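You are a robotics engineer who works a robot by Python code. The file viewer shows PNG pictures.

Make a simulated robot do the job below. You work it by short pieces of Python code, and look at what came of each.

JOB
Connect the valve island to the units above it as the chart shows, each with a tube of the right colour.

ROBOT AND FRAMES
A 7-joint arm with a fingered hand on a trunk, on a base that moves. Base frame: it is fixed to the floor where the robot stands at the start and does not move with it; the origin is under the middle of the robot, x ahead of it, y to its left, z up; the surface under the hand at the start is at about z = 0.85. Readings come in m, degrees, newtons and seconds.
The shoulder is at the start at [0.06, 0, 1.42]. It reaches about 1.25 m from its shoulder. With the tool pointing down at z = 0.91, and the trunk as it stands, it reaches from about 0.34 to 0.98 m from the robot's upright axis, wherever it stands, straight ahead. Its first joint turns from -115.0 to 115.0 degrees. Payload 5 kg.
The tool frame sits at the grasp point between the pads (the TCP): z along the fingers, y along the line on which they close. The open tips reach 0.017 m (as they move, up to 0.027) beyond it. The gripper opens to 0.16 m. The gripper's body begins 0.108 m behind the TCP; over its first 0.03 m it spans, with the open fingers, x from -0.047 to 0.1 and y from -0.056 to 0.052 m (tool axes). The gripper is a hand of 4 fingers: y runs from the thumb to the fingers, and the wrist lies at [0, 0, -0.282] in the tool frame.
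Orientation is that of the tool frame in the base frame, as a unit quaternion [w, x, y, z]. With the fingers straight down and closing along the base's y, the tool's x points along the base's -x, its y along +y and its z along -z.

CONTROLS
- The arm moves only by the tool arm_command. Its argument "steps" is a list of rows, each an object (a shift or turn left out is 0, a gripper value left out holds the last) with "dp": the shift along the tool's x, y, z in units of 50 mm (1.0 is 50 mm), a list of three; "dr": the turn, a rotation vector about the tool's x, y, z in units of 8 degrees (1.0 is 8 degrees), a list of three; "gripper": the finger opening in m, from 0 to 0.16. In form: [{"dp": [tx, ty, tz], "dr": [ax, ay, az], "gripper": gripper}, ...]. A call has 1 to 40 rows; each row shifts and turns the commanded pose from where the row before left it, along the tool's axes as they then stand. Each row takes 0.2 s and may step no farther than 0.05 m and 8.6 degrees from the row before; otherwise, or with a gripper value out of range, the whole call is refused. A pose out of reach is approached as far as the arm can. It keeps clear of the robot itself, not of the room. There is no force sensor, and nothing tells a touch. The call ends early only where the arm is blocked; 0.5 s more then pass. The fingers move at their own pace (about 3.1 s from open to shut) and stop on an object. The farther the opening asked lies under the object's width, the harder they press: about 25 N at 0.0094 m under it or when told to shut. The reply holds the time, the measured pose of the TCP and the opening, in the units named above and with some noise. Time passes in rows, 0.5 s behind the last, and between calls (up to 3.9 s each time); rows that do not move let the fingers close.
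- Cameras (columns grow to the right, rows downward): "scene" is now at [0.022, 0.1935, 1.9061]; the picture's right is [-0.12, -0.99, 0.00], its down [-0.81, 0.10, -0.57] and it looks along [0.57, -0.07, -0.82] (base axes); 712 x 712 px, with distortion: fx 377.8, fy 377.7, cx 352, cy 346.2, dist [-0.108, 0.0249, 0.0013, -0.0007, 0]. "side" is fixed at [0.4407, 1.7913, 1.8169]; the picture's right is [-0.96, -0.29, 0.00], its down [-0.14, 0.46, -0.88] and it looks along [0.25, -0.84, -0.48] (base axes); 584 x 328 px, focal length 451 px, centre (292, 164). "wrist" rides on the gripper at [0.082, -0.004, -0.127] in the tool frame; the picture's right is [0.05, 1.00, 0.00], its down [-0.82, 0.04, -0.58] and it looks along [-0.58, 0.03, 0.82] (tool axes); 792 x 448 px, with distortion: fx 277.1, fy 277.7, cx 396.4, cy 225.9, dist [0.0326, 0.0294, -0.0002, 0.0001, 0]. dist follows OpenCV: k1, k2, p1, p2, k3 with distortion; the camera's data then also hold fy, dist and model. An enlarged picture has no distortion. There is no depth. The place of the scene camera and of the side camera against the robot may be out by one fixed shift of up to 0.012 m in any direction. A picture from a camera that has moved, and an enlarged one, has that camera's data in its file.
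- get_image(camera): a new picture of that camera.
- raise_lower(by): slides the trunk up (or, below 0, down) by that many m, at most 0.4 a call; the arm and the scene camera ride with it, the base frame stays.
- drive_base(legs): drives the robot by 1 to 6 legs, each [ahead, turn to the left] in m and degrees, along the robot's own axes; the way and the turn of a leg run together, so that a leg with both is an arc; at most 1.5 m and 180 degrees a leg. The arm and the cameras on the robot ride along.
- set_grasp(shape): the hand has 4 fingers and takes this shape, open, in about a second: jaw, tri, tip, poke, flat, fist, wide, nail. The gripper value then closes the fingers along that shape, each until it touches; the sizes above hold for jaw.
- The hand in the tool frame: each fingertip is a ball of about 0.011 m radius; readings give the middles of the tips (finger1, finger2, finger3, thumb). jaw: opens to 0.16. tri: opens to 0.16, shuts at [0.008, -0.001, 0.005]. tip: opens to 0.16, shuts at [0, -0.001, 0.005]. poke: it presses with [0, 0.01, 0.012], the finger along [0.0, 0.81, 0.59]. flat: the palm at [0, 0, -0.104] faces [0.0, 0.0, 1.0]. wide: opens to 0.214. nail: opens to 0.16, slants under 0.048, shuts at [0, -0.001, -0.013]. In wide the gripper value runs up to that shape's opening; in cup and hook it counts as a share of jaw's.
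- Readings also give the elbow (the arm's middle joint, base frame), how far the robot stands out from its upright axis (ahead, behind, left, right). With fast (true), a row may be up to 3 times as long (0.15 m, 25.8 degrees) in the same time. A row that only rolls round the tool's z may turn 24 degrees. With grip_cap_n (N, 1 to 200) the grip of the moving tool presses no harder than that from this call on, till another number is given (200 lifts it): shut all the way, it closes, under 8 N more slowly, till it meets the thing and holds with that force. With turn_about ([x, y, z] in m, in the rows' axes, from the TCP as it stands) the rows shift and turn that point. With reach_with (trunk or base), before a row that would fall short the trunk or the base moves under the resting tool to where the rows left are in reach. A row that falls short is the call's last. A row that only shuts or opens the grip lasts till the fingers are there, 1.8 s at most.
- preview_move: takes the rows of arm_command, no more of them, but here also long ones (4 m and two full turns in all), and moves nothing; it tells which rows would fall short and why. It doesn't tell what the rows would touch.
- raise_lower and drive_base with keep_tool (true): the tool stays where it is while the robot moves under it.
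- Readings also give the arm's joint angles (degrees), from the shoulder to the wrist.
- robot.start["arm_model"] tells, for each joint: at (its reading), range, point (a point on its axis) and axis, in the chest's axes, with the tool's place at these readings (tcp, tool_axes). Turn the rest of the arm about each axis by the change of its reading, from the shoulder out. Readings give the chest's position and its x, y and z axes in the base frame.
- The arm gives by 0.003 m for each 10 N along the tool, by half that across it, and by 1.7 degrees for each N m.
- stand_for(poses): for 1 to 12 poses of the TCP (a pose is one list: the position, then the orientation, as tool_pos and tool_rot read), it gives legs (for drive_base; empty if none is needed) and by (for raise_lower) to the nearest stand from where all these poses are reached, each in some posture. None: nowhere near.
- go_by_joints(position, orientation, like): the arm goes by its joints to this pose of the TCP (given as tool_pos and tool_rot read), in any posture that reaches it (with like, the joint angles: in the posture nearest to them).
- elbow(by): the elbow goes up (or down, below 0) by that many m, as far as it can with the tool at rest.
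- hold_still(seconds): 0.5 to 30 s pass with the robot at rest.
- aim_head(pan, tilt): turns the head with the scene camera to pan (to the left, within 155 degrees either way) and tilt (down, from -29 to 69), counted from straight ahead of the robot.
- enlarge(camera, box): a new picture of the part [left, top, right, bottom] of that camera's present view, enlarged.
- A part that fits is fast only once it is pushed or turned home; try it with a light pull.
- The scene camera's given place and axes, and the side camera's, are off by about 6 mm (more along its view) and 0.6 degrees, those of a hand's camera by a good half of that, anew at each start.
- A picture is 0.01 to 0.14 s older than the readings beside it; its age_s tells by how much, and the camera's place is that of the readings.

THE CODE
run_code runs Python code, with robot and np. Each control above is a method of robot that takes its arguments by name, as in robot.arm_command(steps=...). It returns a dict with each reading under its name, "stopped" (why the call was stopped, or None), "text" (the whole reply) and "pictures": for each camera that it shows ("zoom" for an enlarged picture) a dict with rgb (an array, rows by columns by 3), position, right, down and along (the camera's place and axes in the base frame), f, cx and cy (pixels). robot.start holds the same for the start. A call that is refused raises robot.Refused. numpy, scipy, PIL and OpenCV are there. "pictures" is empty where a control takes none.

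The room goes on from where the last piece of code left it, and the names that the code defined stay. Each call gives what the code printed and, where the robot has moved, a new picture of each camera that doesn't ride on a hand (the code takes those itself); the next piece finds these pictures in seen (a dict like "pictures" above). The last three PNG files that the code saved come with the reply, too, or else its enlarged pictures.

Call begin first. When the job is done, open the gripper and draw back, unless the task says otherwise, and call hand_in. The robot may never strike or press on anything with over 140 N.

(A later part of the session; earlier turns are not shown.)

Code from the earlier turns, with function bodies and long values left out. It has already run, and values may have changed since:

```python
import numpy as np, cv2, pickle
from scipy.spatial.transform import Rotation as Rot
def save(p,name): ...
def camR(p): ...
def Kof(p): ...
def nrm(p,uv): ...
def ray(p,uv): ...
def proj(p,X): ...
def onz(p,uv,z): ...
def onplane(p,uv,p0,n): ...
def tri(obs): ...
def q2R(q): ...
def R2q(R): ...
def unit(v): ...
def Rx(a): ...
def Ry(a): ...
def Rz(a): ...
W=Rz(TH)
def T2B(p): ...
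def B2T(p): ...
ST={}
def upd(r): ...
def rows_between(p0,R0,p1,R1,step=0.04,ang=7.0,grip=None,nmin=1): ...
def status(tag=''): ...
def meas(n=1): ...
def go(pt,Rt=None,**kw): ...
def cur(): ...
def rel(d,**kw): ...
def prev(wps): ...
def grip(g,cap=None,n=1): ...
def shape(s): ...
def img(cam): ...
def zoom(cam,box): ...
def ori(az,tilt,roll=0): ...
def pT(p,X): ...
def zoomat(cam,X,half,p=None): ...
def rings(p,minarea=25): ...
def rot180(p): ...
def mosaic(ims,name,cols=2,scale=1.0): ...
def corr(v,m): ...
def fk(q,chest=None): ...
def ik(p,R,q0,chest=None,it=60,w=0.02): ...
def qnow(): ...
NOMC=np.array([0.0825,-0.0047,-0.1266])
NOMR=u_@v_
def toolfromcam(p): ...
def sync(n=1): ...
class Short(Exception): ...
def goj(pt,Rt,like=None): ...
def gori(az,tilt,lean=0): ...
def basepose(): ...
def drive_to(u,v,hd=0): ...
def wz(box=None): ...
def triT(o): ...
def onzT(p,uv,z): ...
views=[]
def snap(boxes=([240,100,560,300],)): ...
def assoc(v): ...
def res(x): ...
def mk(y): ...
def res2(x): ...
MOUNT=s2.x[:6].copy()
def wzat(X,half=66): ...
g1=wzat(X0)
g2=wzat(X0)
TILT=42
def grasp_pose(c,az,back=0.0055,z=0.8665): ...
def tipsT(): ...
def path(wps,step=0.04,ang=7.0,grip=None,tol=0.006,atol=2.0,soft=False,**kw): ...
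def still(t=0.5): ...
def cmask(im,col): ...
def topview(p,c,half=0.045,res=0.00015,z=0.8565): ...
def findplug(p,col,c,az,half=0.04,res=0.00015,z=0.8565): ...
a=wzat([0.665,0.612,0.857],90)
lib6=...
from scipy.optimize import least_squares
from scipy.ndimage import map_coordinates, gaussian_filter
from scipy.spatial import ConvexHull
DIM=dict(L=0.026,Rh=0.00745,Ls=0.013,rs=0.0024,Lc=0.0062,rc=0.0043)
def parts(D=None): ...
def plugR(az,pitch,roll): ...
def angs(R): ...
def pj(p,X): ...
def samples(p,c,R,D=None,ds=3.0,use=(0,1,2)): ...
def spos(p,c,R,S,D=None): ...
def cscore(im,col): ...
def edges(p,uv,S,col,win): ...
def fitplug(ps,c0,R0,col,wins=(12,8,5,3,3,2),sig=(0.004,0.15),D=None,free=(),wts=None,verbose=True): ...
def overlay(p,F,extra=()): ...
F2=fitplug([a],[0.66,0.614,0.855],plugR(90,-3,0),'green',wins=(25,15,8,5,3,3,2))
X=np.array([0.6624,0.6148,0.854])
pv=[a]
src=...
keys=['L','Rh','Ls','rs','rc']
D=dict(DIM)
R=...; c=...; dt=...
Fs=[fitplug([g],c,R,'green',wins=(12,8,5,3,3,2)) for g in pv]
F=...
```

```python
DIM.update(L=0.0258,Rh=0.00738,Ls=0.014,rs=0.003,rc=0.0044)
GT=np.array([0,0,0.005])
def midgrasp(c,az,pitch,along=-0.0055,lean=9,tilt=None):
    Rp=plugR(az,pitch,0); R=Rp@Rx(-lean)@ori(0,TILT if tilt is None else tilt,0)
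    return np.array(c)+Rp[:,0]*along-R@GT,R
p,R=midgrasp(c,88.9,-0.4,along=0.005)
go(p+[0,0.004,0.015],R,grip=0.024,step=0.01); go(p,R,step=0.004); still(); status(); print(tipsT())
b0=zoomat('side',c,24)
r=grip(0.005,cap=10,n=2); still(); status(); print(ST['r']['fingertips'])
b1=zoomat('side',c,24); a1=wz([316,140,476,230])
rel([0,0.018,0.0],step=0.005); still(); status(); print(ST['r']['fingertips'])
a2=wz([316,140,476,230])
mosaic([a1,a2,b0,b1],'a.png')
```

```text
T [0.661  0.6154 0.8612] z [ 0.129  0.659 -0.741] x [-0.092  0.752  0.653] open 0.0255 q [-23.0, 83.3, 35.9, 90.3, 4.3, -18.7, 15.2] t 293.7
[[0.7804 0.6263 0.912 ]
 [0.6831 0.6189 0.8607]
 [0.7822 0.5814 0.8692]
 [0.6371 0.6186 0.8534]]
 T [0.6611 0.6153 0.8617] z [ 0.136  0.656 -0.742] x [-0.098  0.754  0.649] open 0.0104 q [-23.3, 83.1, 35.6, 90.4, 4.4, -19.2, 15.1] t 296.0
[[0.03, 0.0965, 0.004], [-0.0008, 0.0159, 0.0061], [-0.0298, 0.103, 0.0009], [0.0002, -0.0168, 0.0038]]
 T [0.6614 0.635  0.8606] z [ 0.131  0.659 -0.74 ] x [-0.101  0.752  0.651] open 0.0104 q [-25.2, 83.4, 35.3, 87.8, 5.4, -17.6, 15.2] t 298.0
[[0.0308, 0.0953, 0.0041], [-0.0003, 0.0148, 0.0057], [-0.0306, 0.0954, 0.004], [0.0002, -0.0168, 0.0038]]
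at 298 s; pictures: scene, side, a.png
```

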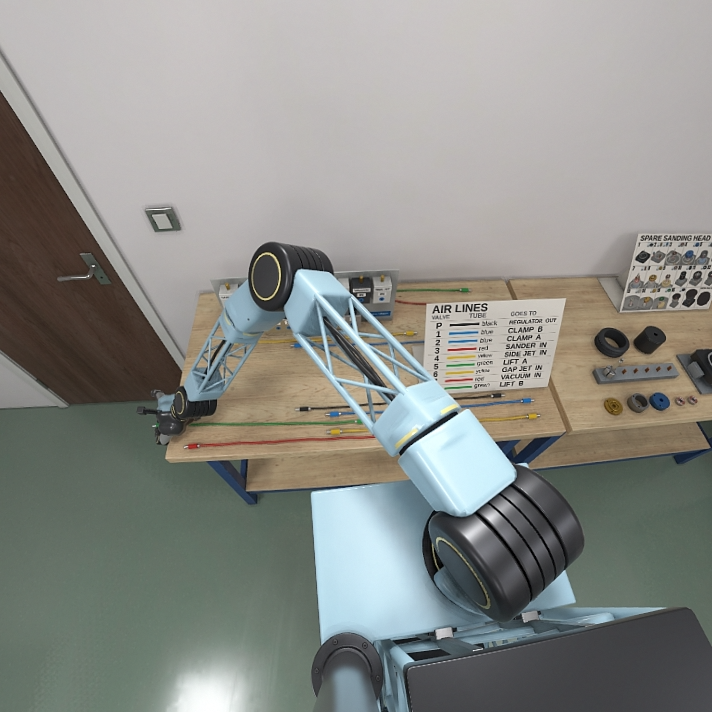

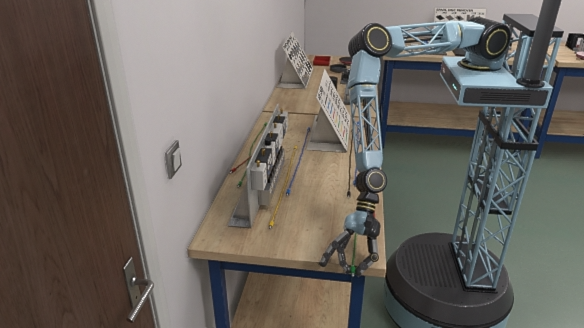

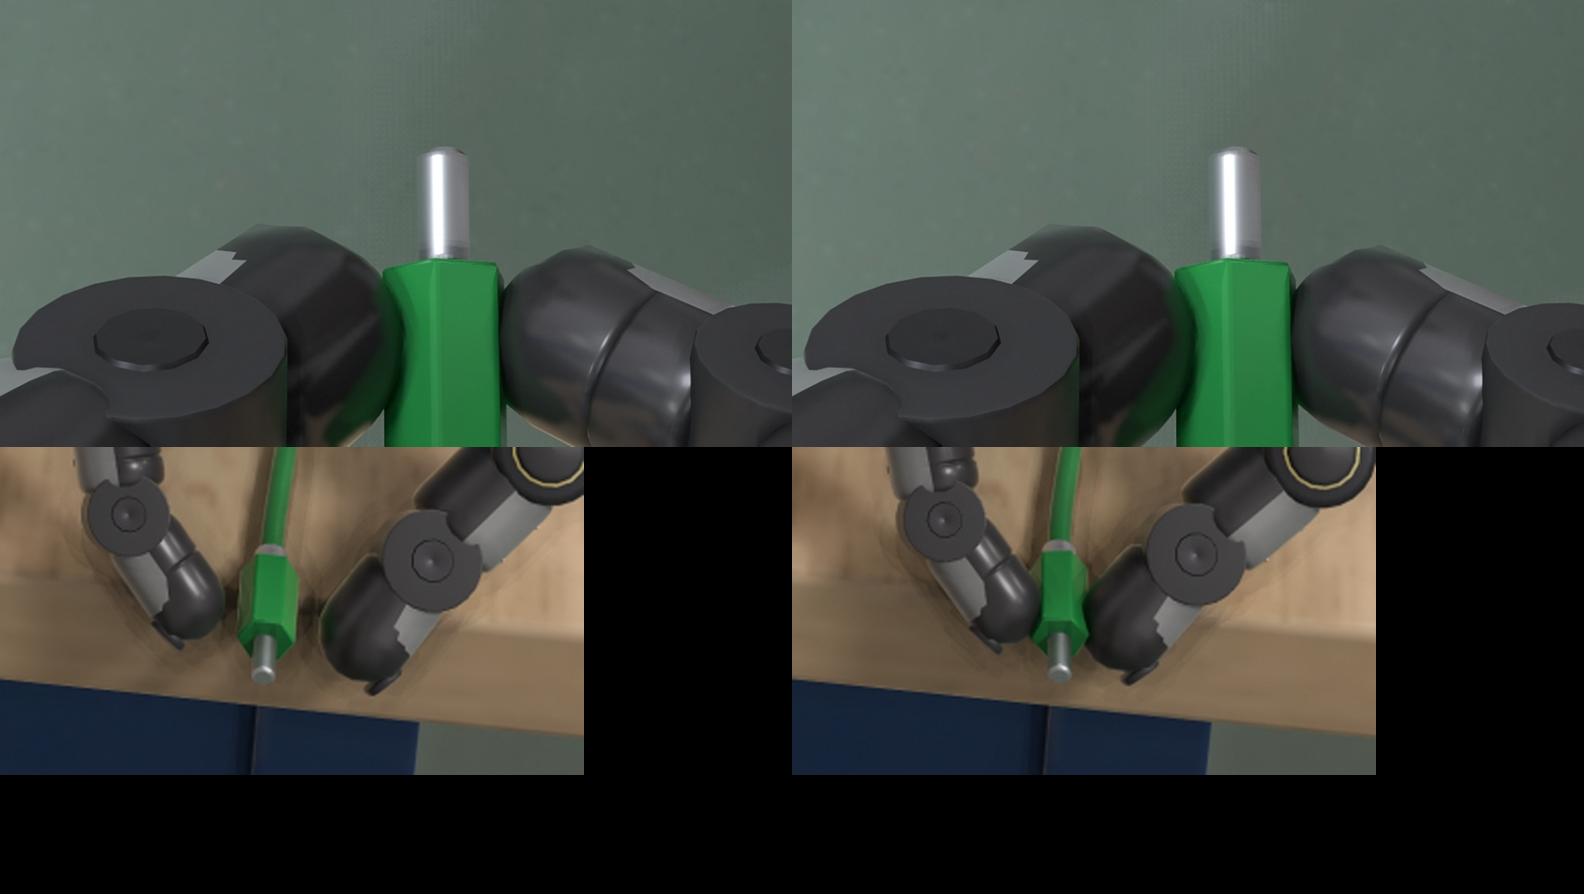

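```python
rel([0,0.002,0.006],step=0.005)
for g,cap in [(0.005,200),(0.009,200),(0.003,200),(0.008,200),(0.0,200)]:
    r=grip(g,cap=cap,n=1); still(1.5); print(g,cap,ST['r']['opening'],ST['r']['fingertips'])
a2=wz([316,140,476,230]); mosaic([a2,zoomat('side',cur()[0]+[0.03,0,0],40)],'a.png')
```

```text
0.005 200 0.0105 [[0.0308, 0.0953, 0.0041], [-0.0003, 0.0148, 0.0057], [-0.0293, 0.0947, 0.006], [0.0, -0.0161, 0.0033]]
0.009 200 0.0101 [[0.0296, 0.1077, -0.0013], [-0.0003, 0.0148, 0.0057], [-0.0301, 0.1068, -0.0015], [-0.0002, -0.0183, 0.0045]]
0.003 200 0.0096 [[0.0301, 0.0935, 0.0047], [-0.0003, 0.0142, 0.0059], [-0.0303, 0.0948, 0.0048], [0.0001, -0.0153, 0.0034]]
0.008 200 0.009 [[0.0299, 0.1044, -0.0009], [-0.0003, 0.0146, 0.0055], [-0.0301, 0.1064, -0.0019], [-0.0009, -0.018, 0.0034]]
0.0 200 0.008 [[0.0297, 0.0956, 0.0039], [0.0, 0.0139, 0.0056], [-0.0293, 0.0939, 0.004], [-0.0004, -0.0146, 0.0028]]
at 310 s; pictures: scene, side, a.png
```

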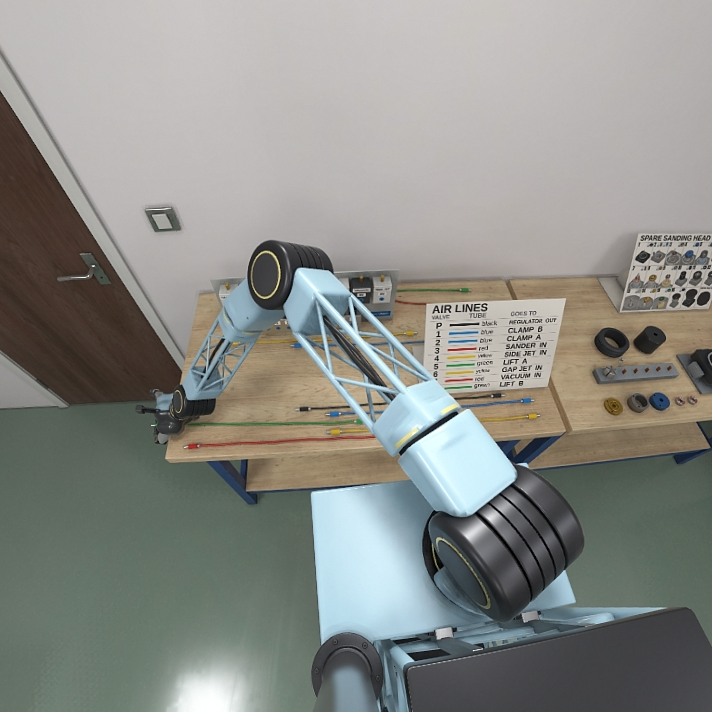

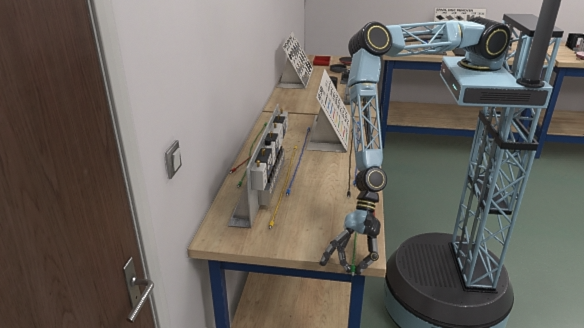

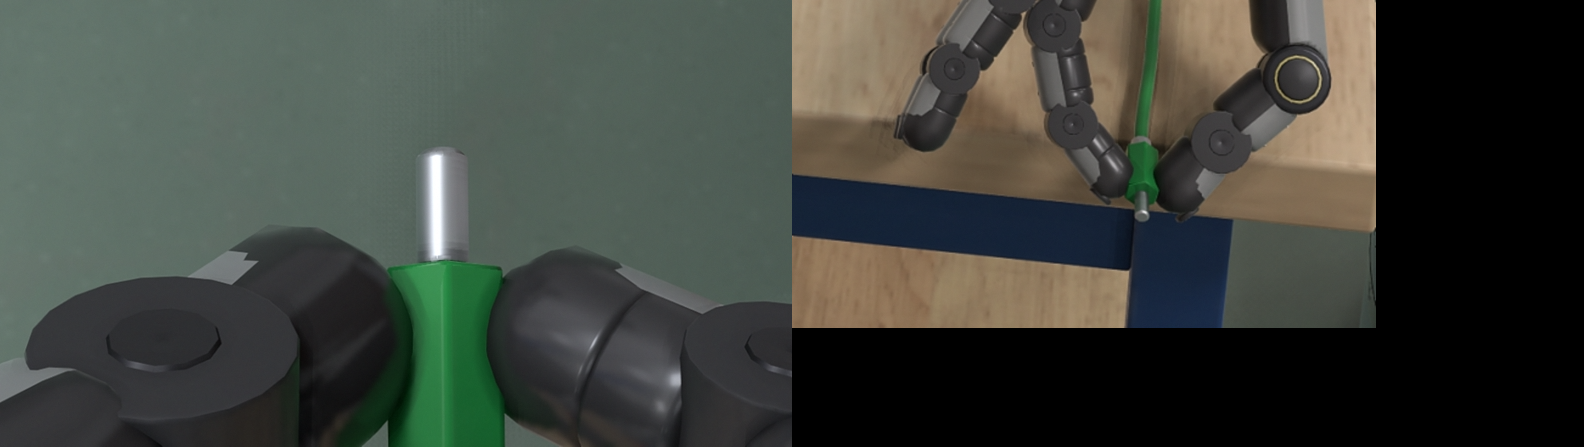

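```python
rel([0,0,-0.007],step=0.004); grip(0.012); grip(0.028); rel([0,0.003,0.03],step=0.008); still()
a=wzat([0.662,0.635,0.853],76); F=fitplug([a],[0.6618,0.6346,0.853],plugR(89,-5,15),'green',wins=(25,15,8,5,3,3,2),sig=(0.004,0.3))
save(overlay(a,F),'a.png')
V=[corr(v,MOUNT) for v in views]
def face(v,uv,u=0.9776): return B2T(onplane(v,uv,T2B([u,0,0]),W[:,0]))
print('island top',face(V[2],(400,275)),'unit bottom',face(V[2],(310,166)),face(V[2],(490,176)),'island bottom',face(V[2],(400,371)))
print('LED4',triT([(V[2],(468,230)),(V[3],(357,83)),(V[1],(376,297))]))
print('sol4 front top L',triT([(V[2],(437,245)),(V[3],(301,112))]),'R',triT([(V[2],(496,247)),(V[3],(378,145))]))
print('sol4 front bot L',triT([(V[2],(436,271)),(V[3],(299,126))]))
for nm,uv in [('LIFT top',(160,370)),('GAP top',(335,363)),('REG top',(460,368)),('CL top',(620,381))]: print(nm,face(V[0],uv))
for nm,uv in [('brass',(331,424)),('knob',(460,428))]: print(nm,face(V[0],uv,1.002))
save(V[0],'b.png'); save(V[3],'c.png')
```

```text
fit c [0.6634 0.6361 0.8474] az,pitch,roll [88.5 -9.3  2.3] n 217 inl 0.96 rms 0.32
island top [0.9776 0.2028 0.942 ] unit bottom [0.9776 0.2394 0.9963] [0.9776 0.1711 0.9964] island bottom [0.9776 0.1992 0.867 ]
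LED4 (array([0.9905, 0.174 , 0.9583]), [0.0005, 0.0003, 0.0003])
sol4 front top L (array([1.0372, 0.1804, 0.9045]), [0.0015, 0.0015]) R (array([1.0253, 0.1496, 0.9154]), [0.0021, 0.0021])
sol4 front bot L (array([0.9836, 0.1863, 0.9398]), [0.0003, 0.0003])
LIFT top [0.9776 0.0895 1.0783]
GAP top [0.9776 0.1743 1.07  ]
REG top [0.9776 0.237  1.0697]
CL top [0.9776 0.3173 1.0732]
brass [1.002  0.1737 1.0902]
knob [1.002  0.239  1.0894]
at 315 s; pictures: scene, side, a.png, b.png, c.png
```

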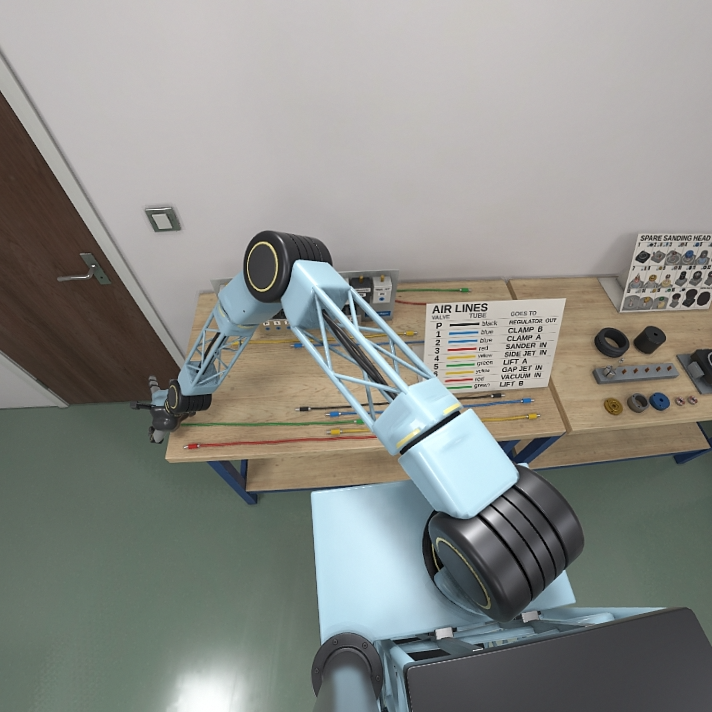

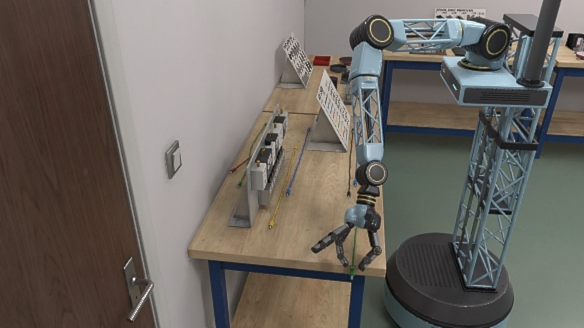

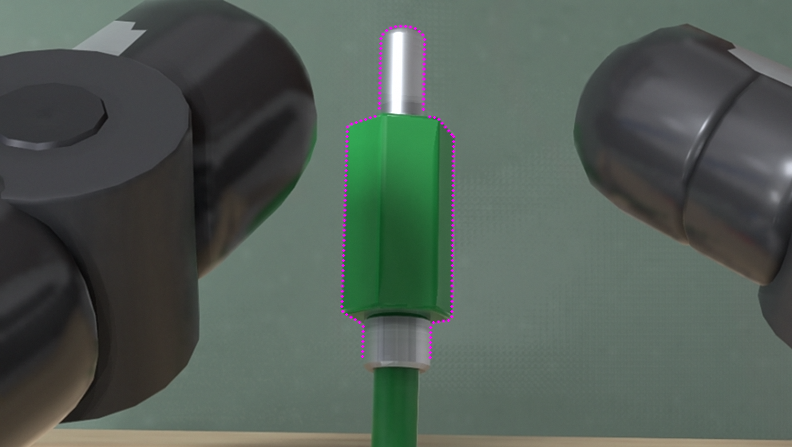

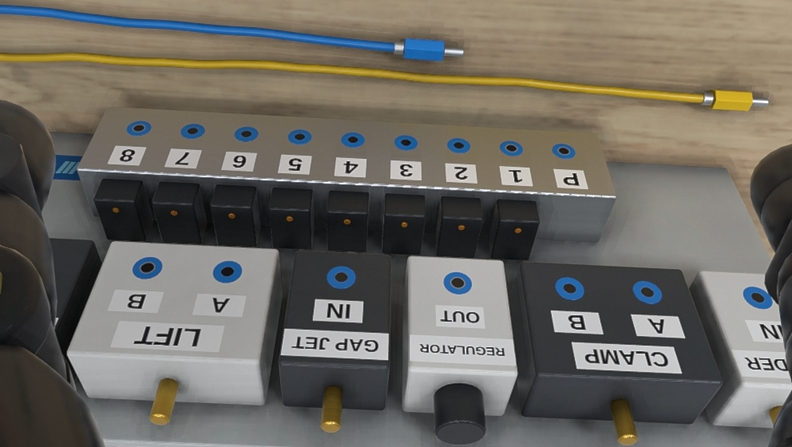

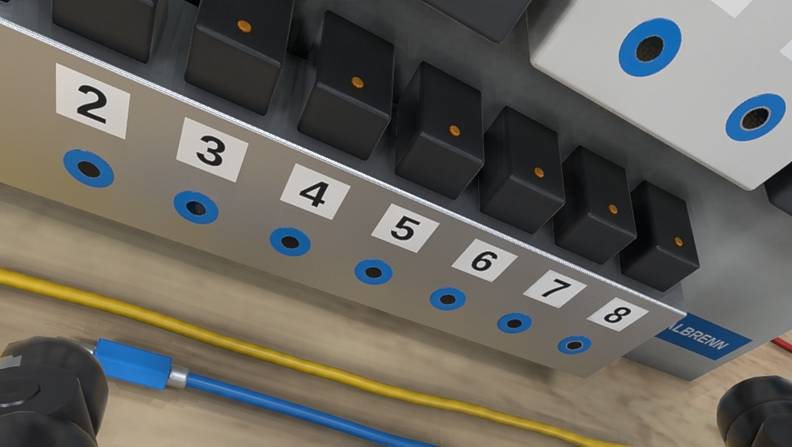

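```python
TILT=45
c=F['c']; az,pt,rl=angs(F['R'])
p,R=midgrasp(c,az,pt,along=-0.006,lean=15)
go(p+[0,0.005,0.02],R,grip=0.026,step=0.01); still()
a=wzat(c,80); 
def occl(p,extra=0.002):
    """mask of the pinching thumb and finger in a wrist picture"""
    tp,tR=ST['p'],ST['R']; ft=np.array(ST['r']['fingertips']); m=np.zeros(p['rgb'].shape[:2],np.uint8)
    for f,r,sg in ((ft[1],0.011,1),(ft[3],0.013,-1)):
        for t in np.linspace(0,0.04,9):
            Xt=f+np.array([0,sg*0.72,-0.69])*t-NOMC-NOMR@MOUNT[:3]; Xc=(NOMR@Rot.from_rotvec(MOUNT[3:]).as_matrix()).T@Xt
            cv2.circle(m,(int(Xc[0]/Xc[2]*p['f']+p['cx']),int(Xc[1]/Xc[2]*p['f']+p['cy'])),int((r+extra)/Xc[2]*p['f']),1,-1)
    p['occ']=m; return p
occl(a); F=fitplug([a],c,F['R'],'green')
c=F['c']; az,pt,rl=angs(F['R']); p,R=midgrasp(c,az,pt,along=-0.006,lean=15)
go(p,R,step=0.005); still(); status(); print(tipsT())
r=grip(0.008,cap=200,n=1); still(); print(ST['r']['opening'],ST['r']['fingertips'])
a1=wz([326,150,466,229])
rel([0,0.01,0.03],step=0.006); r=grip(0.003,n=1); still(1.0); print(ST['r']['opening'],ST['r']['fingertips'])
a2=occl(wz([326,150,466,229])); F2=fitplug([a2],c+[0,0.01,0.03],F['R']@Rx(15),'green',sig=(0.003,0.15))
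im=overlay(a2,F2); im2=a2['rgb'].copy(); im2[a2['occ']>0]//=2
mosaic([overlay(a,F),a1,im,im2],'a.png')
```

```text
fit c [0.6642 0.6364 0.8432] az,pitch,roll [89.3 -6.7 10.3] n 171 inl 0.88 rms 0.32
 T [0.6629 0.6277 0.851 ] z [ 0.192  0.618 -0.762] x [-0.163  0.786  0.596] open 0.0259 q [-30.1, 81.3, 29.8, 88.1, 8.7, -20.2, 14.6] t 318.5
[[0.7764 0.6439 0.9121]
 [0.6876 0.6317 0.8522]
 [0.7851 0.5974 0.876 ]
 [0.6387 0.6307 0.8412]]
0.0112 [[0.0298, 0.1041, 0.0017], [-0.0008, 0.0144, 0.0062], [-0.0294, 0.1043, 0.0], [0.0004, -0.0181, 0.0022]]
0.0108 [[0.0296, 0.0964, 0.0037], [-0.0005, 0.0142, 0.0061], [-0.0306, 0.0958, 0.0041], [-0.0003, -0.0172, 0.0037]]
fit c [0.6659 0.6452 0.8729] az,pitch,roll [94.6 -0.6  1.5] n 50 inl 1.0 rms 0.22
at 324 s; pictures: scene, side, a.png
```

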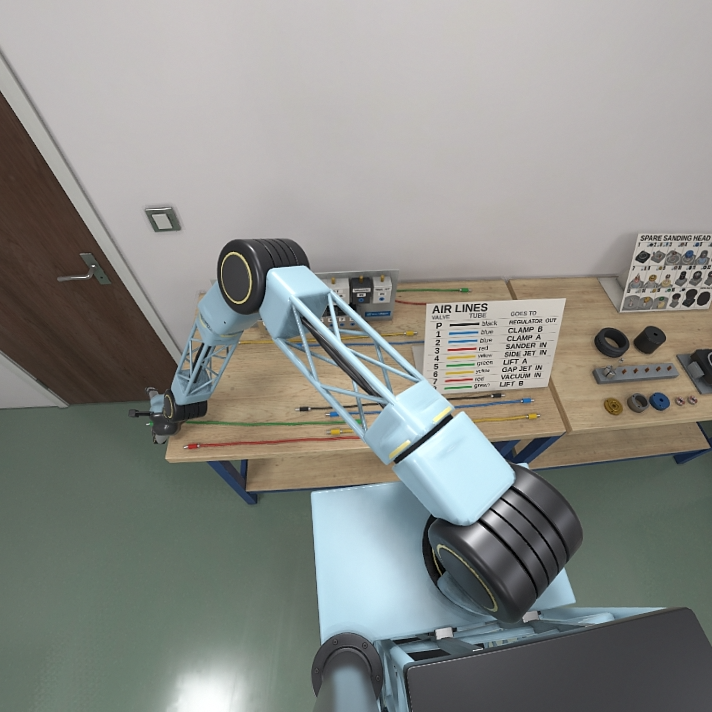

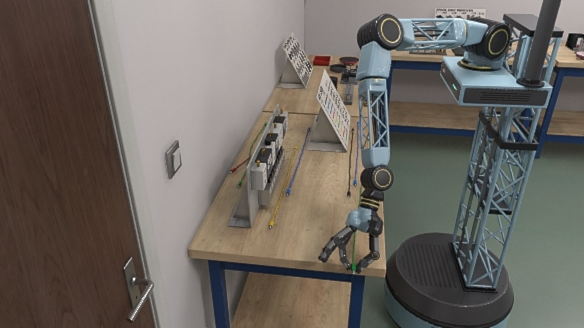

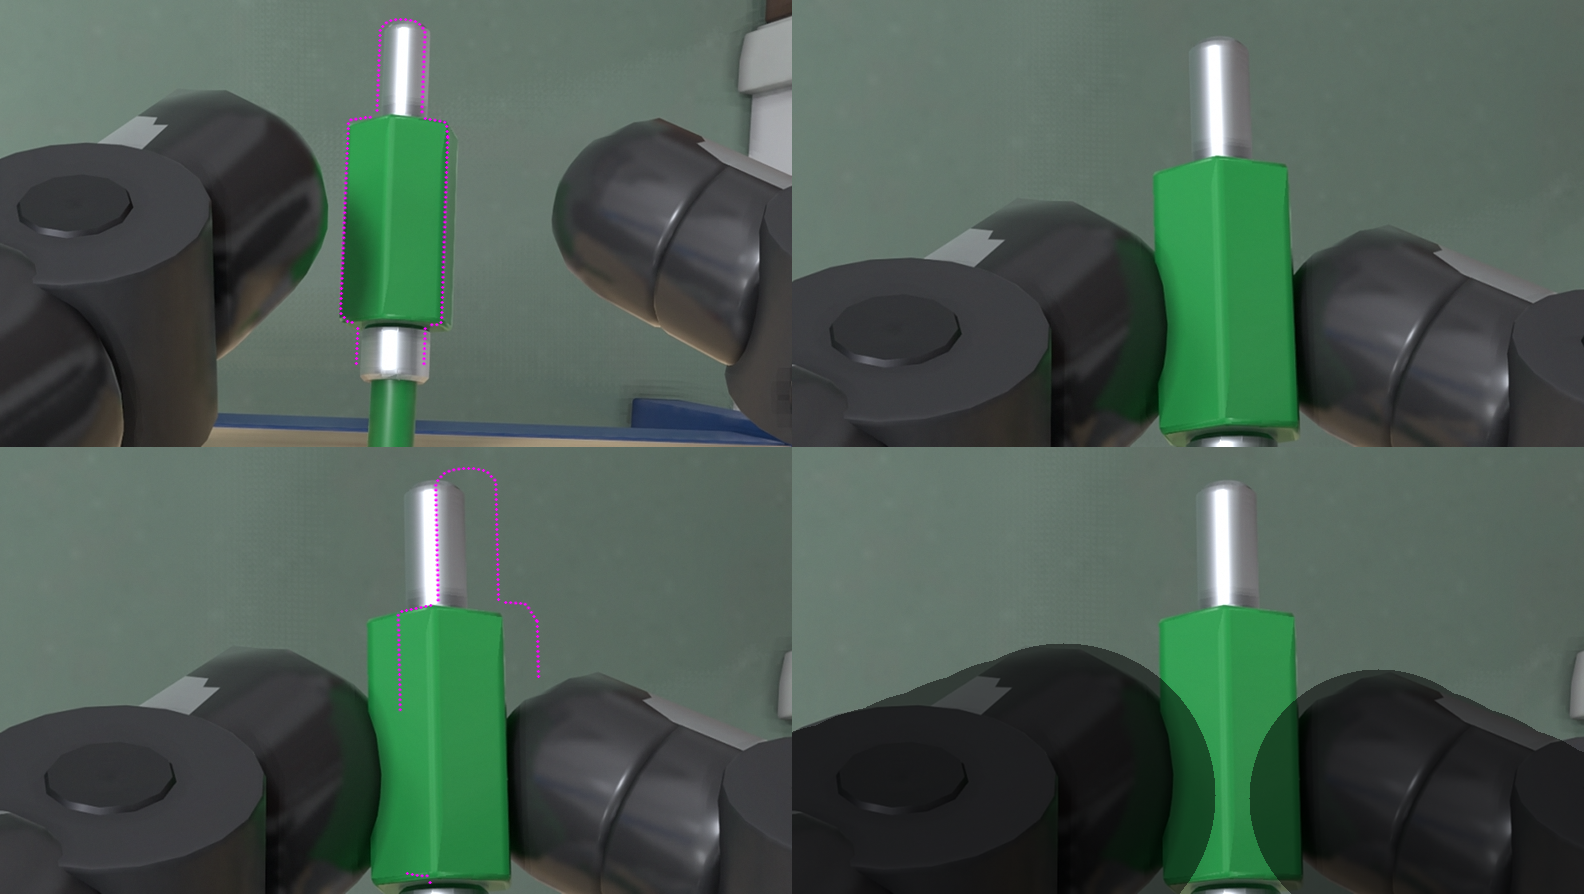

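```python
lib7=r'''
def fixcam():
    """true camera pose in the tool frame"""
    return NOMC+NOMR@MOUNT[:3], NOMR@Rot.from_rotvec(MOUNT[3:]).as_matrix()
def toolof(p):
    """tool pose (table frame) that belongs to a corrected wrist picture"""
    cc,cR=fixcam(); R=camR(p)@cR.T; return B2T(np.array(p['position'])-R@cc),W.T@R
def occl(p,extra=0.0):
    cc,cR=fixcam(); ft=np.array(ST['r']['fingertips']); m=np.zeros(p['rgb'].shape[:2],np.uint8)
    for f,r,sg in ((ft[1],0.0103,1),(ft[3],0.0126,-1)):
        for t in np.linspace(0,0.04,9):
            Xc=cR.T@(f+np.array([0,sg*0.72,-0.69])*t-cc)
            cv2.circle(m,(int(Xc[0]/Xc[2]*p['f']+p['cx']),int(Xc[1]/Xc[2]*p['f']+p['cy'])),int((r+extra+t*0.12)/Xc[2]*p['f']),1,-1)
    p['occ']=m; return p
def edgescore(ps,F,col):
    tot=0;n=0
    for p in ps:
        S=samples(p,F['c'],F['R'])
        if len(S)==0: continue
        off,st=edges(p,spos(p,F['c'],F['R'],S),S,col,2.0); tot+=np.sum(np.minimum(st,0.5)*np.exp(-0.5*(off/0.8)**2)*np.where(S[:,0]==0,1,0.7)); n+=len(S)
    return tot/max(n,60)
def rfit(ps,c0,R0,col,span=0.003,rolls=(0,20,40),sig=(0.003,0.15),verbose=True,pitches=(0,)):
    p=ps[0]; Rc=W.T@camR(p); cands=[]
    for pt in pitches:
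      for rl in rolls:
        R=R0@Ry(-pt)@Rx(rl); S=samples(p,np.array(c0),R,ds=4); uv=spos(p,np.array(c0),R,S); z=np.linalg.norm(T2B(c0)-p['position']); k=p['f']/z
        best=(-1,0,0); g=np.arange(-span,span+1e-9,max(span/6,0.0004))
        for dx in g:
            for dy in g:
                off,st=edges(p,uv+[dx*k,dy*k],S,col,max(2.0,(g[1]-g[0])*k*0.7)); sc=np.mean(np.minimum(st,0.5))
                if sc>best[0]: best=(sc,dx,dy)
        c1=np.array(c0)+Rc[:,0]*best[1]+Rc[:,1]*best[2]
        F=fitplug(ps,c1,R,col,wins=(10,7,5,3,3,2),sig=sig,verbose=False); F['sc']=edgescore(ps,F,col); cands.append(F)
    F=max(cands,key=lambda f:f['sc'])
    if verbose: print('rfit c',F['c'],'az,pitch,roll',angs(F['R']).round(1),'n',F['n'],'inl',F['inl'],'scores',[round(f['sc'],2) for f in cands])
    return F
HBOX=[326,152,466,231]
HELD={}
def inhand(col,first=False,box=None,verbose=True):
    p=occl(wz(box or HBOX)); tp,tR=toolof(p)
    if first:
        Rp=ori(0,TILT,0).T; HELD['c']=GT+Rp[:,0]*0.006; HELD['R']=Rp
        F=rfit([p],tp+tR@HELD['c'],tR@HELD['R'],col,verbose=False,sig=(0.003,0.2),rolls=(0,20,40))
    else:
        F=rfit([p],tp+tR@HELD['c'],tR@HELD['R'],col,span=0.0012,rolls=(0,),verbose=False)
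    HELD['c']=tR.T@(F['c']-tp); HELD['R']=tR.T@F['R']
    if verbose: showheld(); print('   score',round(F['sc'],2),'n',F['n'],F['inl'])
    return p,F
def showheld():
    M=ori(0,TILT,0); print('held: rel. to grasp point (along,left,up) mm',(M@(HELD['c']-GT)*1000).round(2),'yaw,pitch,roll',angs(M@HELD['R']).round(1),'open',ST['r']['opening'])
'''
open('lib7.py','w').write(lib7); exec(lib7)
go([0.70,0.50,0.99],gori(70,45,10),step=0.015); still()
p1,F=inhand('green',first=True)
p2,F2=inhand('green')
sd=zoomat('side',F['c'],24)
mosaic([overlay(p1,F),overlay(sd,F)],'a.png')
```

```text
held: rel. to grasp point (along,left,up) mm [4.19 0.76 0.52] yaw,pitch,roll [ 2.9  5.3 19.7] open 0.0105
   score 0.3 n 221 194
held: rel. to grasp point (along,left,up) mm [4.2  0.76 0.51] yaw,pitch,roll [ 2.9  5.3 19.7] open 0.0105
   score 0.3 n 221 194
at 327 s; pictures: scene, side, a.png
```

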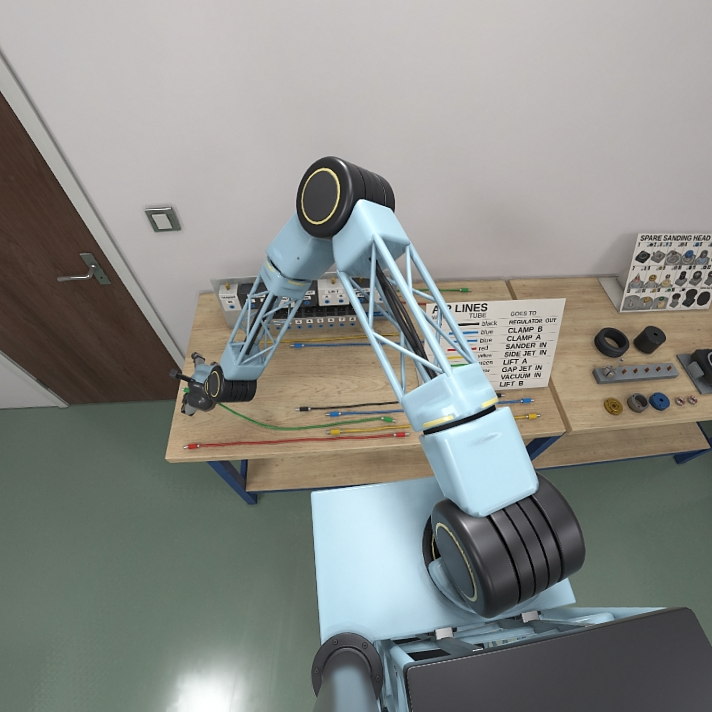

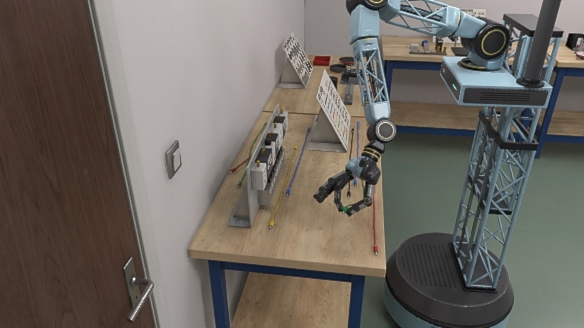

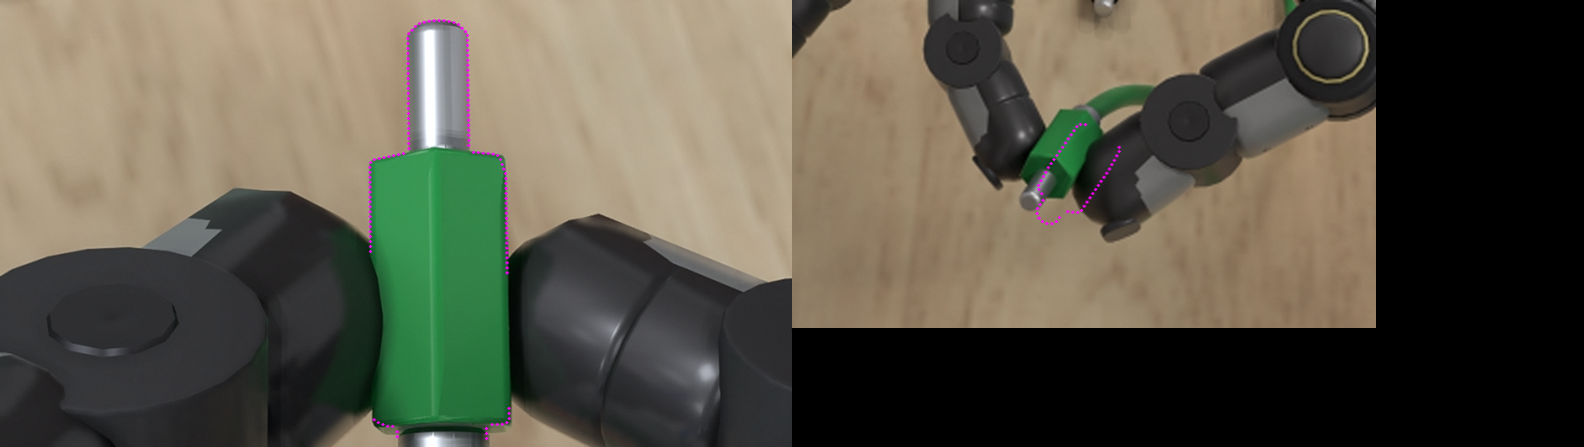

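```python
print(prev([([0.66,0.42,1.15],gori(90,45,10)),([0.66,0.22,1.43],gori(90,45,10))]))
path([([0.66,0.42,1.15],gori(90,45,10)),([0.66,0.22,1.43],gori(90,45,10))],step=0.02); still(1.0); status()
p1,F=inhand('green'); save(overlay(p1,F),'a.png')
save(zoom('side',[250,0,500,280]),'b.png')
```

```text
every row is in reach
fingertips at the last pose, as now bent (base frame): [[0.706, 0.352, 1.465], [0.634, 0.321, 1.429], [0.719, 0.312, 1.423], [0.603, 0.314, 1.426]]
 T [0.6583 0.2196 1.4295] z [ 0.121  0.707 -0.697] x [-0.124  0.708  0.696] open 0.0103 q [65.7, 36.3, 98.0, 133.3, -2.0, 21.1, 24.0] t 334.4
held: rel. to grasp point (along,left,up) mm [2.46 0.77 5.3 ] yaw,pitch,roll [ 2.3 10.4 18. ] open 0.0103
   score 0.34 n 213 208
at 335 s; pictures: scene, side, a.png, b.png
```

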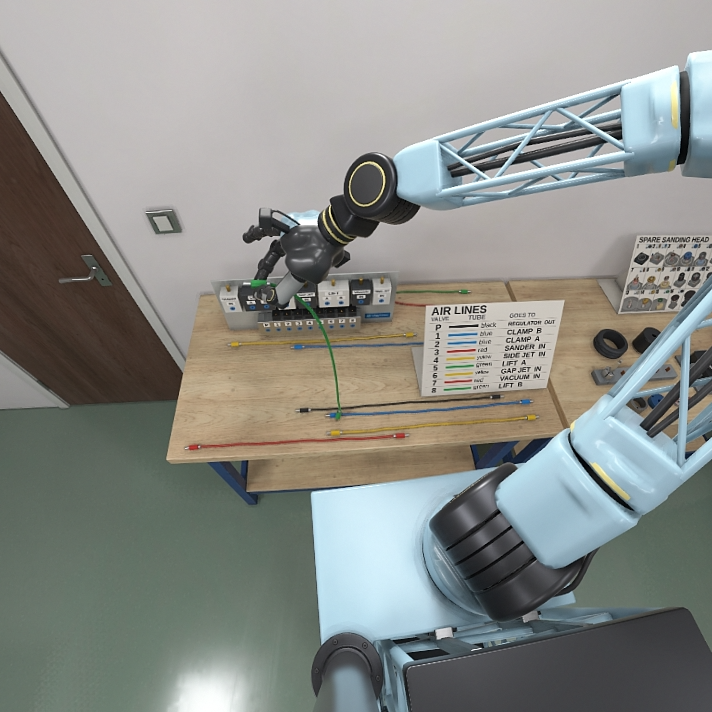

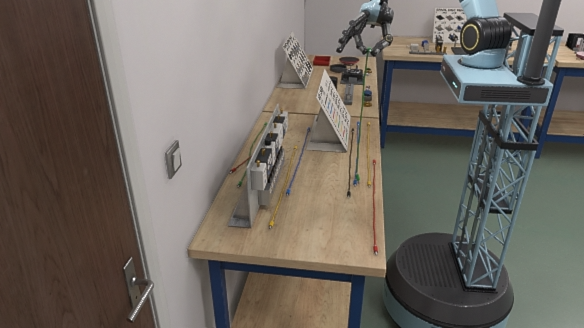

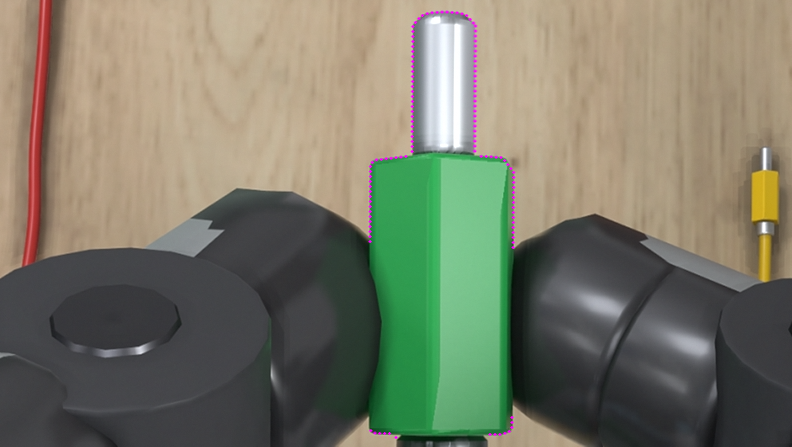

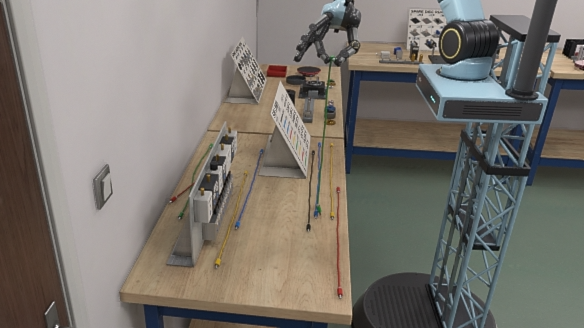

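```python
ims=[]
for i in range(3):
    still(2.0); p1,F=inhand('green'); ims.append(overlay(p1,F)); print(ST['r']['fingertips'])
ims.append(zoomat('side',F['c'],24)['rgb'])
mosaic(ims,'a.png'); save(zoomat('scene',F['c'],60),'b.png')
```

```text
held: rel. to grasp point (along,left,up) mm [2.46 0.77 5.3 ] yaw,pitch,roll [ 2.3 10.4 18. ] open 0.0
   score 0.01 n 0 0
[[0.0306, 0.1041, 0.0009], [0.0003, 0.0063, 0.0069], [-0.0297, 0.0942, 0.0045], [-0.0003, -0.0096, 0.0036]]
held: rel. to grasp point (along,left,up) mm [2.46 0.77 5.3 ] yaw,pitch,roll [ 2.3 10.4 18. ] open 0.0
   score 0.01 n 0 0
[[0.0306, 0.1041, 0.0009], [0.0003, 0.0063, 0.0069], [-0.0297, 0.0942, 0.0045], [-0.0003, -0.0096, 0.0036]]
held: rel. to grasp point (along,left,up) mm [2.46 0.77 5.3 ] yaw,pitch,roll [ 2.3 10.4 18. ] open 0.0
   score 0.01 n 0 0
[[0.0306, 0.1041, 0.0009], [0.0003, 0.0063, 0.0069], [-0.0297, 0.0942, 0.0045], [-0.0003, -0.0096, 0.0036]]
at 344 s; pictures: scene, side, a.png, b.png
```

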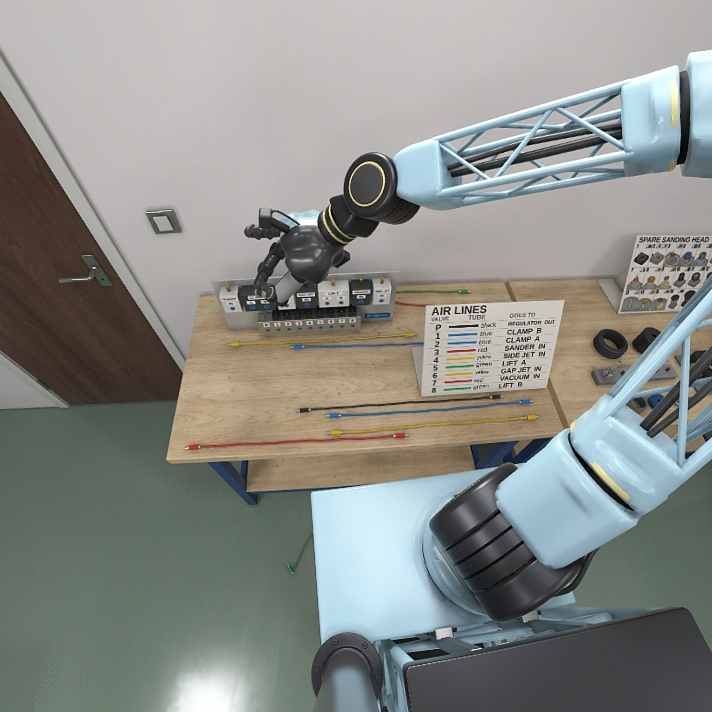

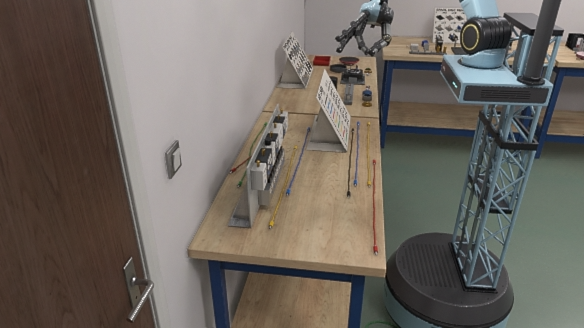

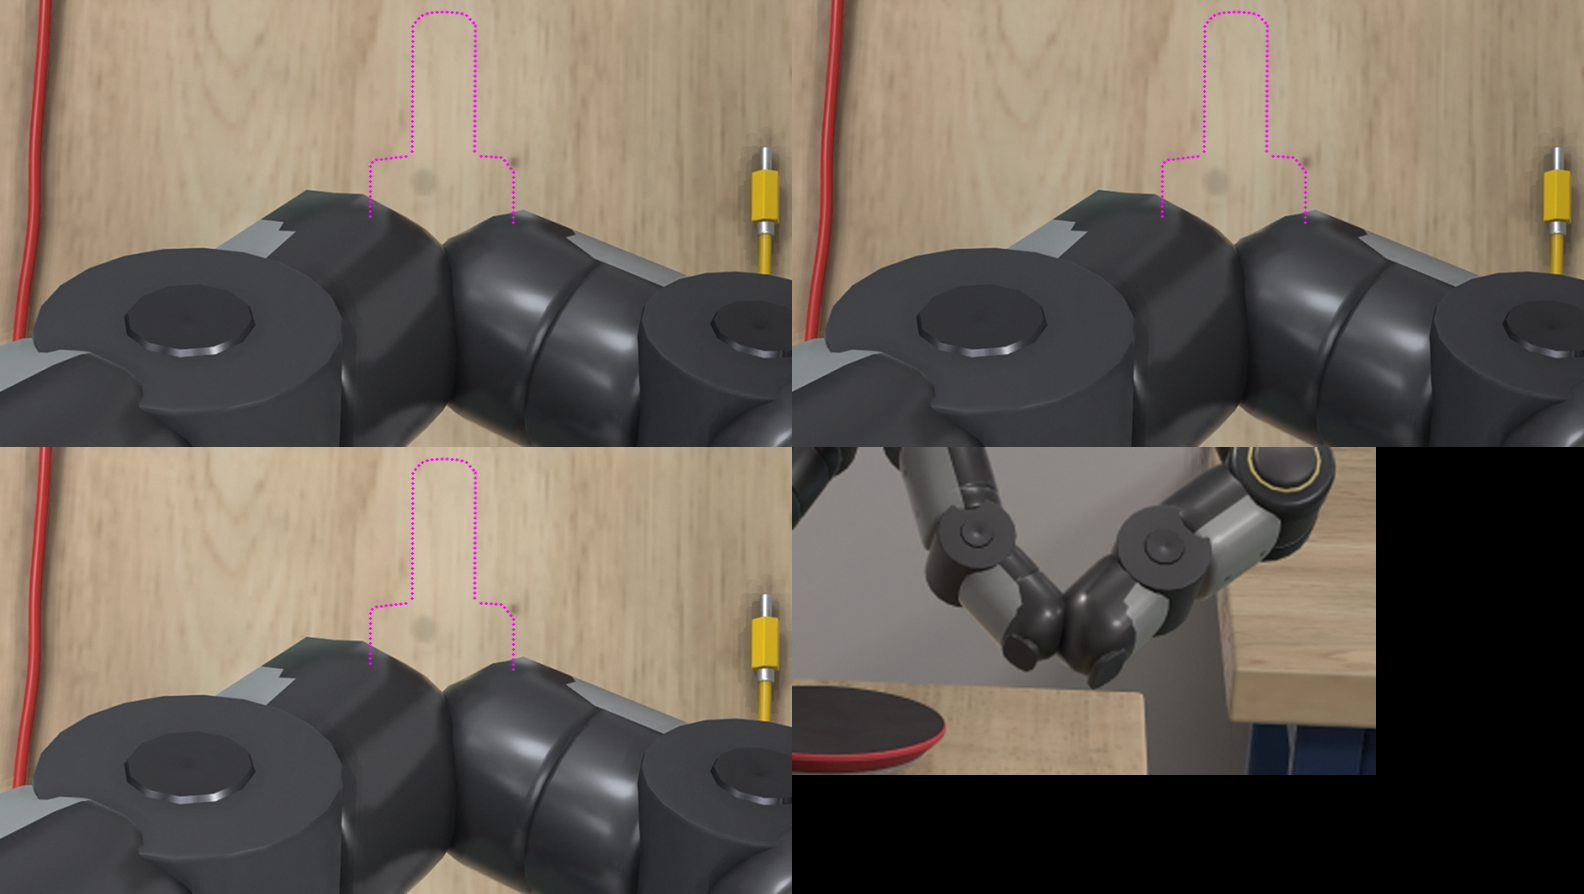

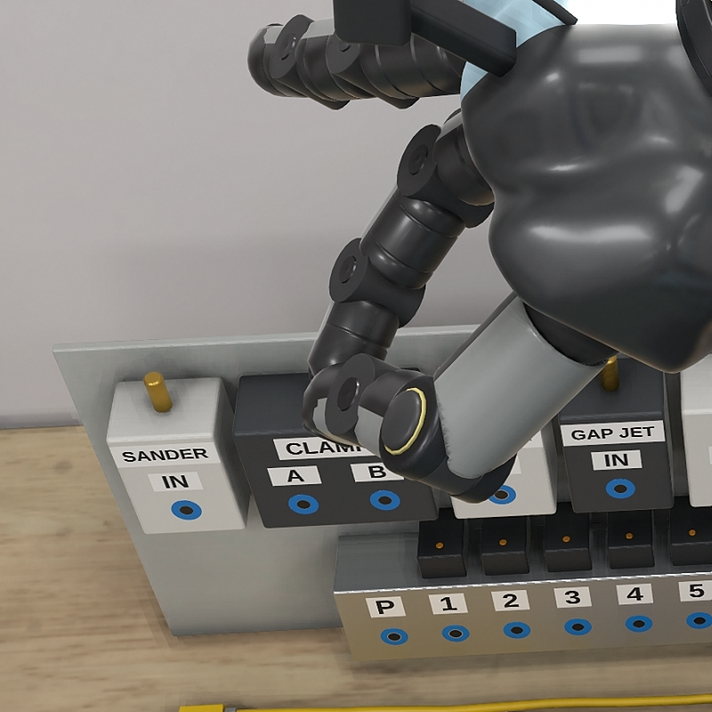

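```python
grip(0.16)
s_=zoom('scene',[230,490,370,630]); d_=zoom('side',[330,260,470,328])
save(s_,'a.png'); save(d_,'b.png')
print(onzT(seen['scene'],(291,570),0.007), onzT(seen['scene'],(310,535),0.003), onzT(seen['side'],(380,324),0.003))
print(basepose())
print(prev([([0.55,0.45,1.25],gori(90,10,0)),([0.40,0.45,1.05],gori(90,10,0))]))
```

```text
[0.3126 0.3638 0.007 ] [0.4565 0.2772 0.003 ] [0.4921 0.0536 0.003 ]
(array([ 0.1666, -0.0944,  1.4208]), np.float64(2.768356275287962))
every row is in reach
fingertips at the last pose, as now bent (base frame): [[0.445, 0.549, 1.068], [0.419, 0.518, 1.045], [0.458, 0.49, 1.061], [0.239, 0.491, 1.047]]
at 346 s; pictures: scene, side, a.png, b.png
```

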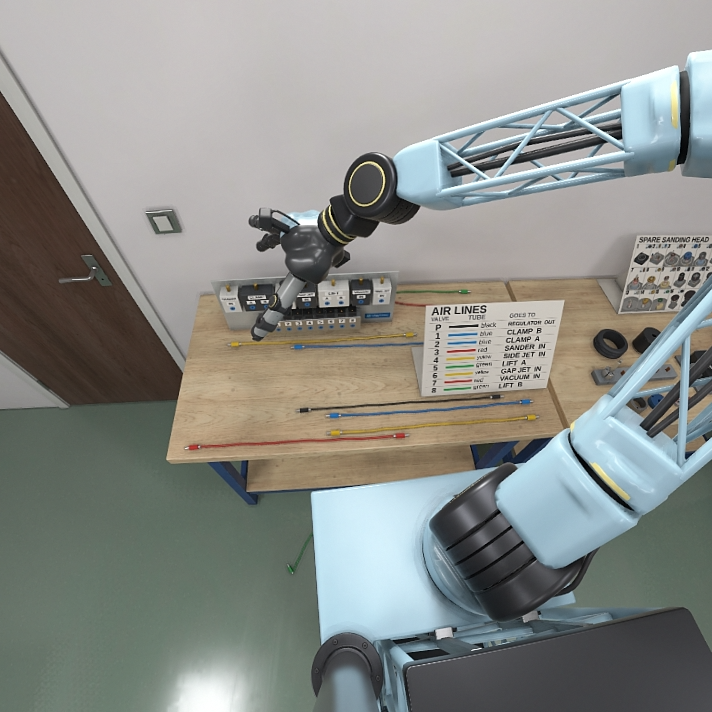

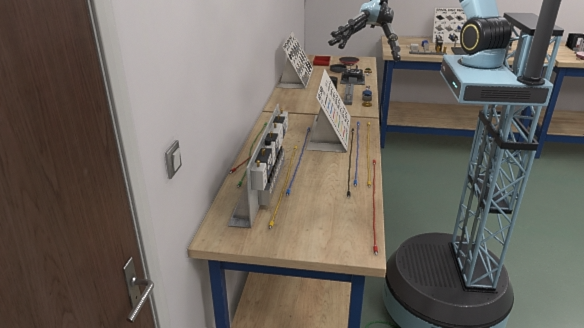

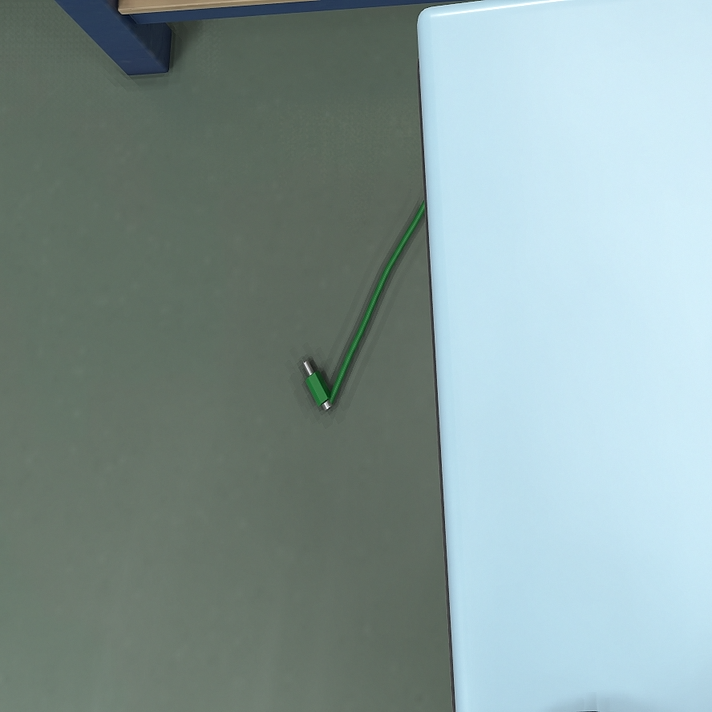

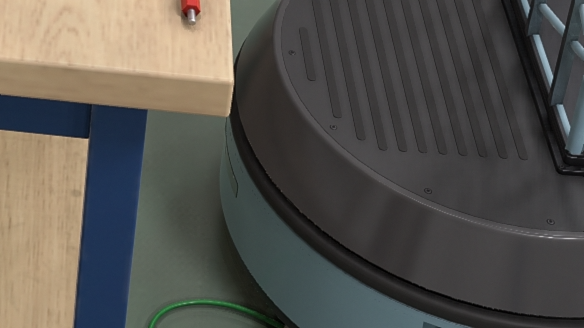

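```python
path([([0.50,0.45,1.25],gori(90,20,0)),([0.38,0.48,1.0],gori(90,20,0))]); still(); status()
w=wz(); save(w,'a.png'); w2=wzat([0.40,0.24,0.0],110); save(w2,'b.png'); w3=wzat([0.31,0.36,0.0],40); save(w3,'c.png')
```

```text
T [0.3804 0.4797 1.0027] z [ 0.001  0.342 -0.94 ] x [-0.004  0.94   0.342] open 0.1594 q [-66.8, 48.3, 2.8, 125.2, -18.2, -13.3, 89.4] t 350.7
at 351 s; pictures: scene, side, a.png, b.png, c.png
```

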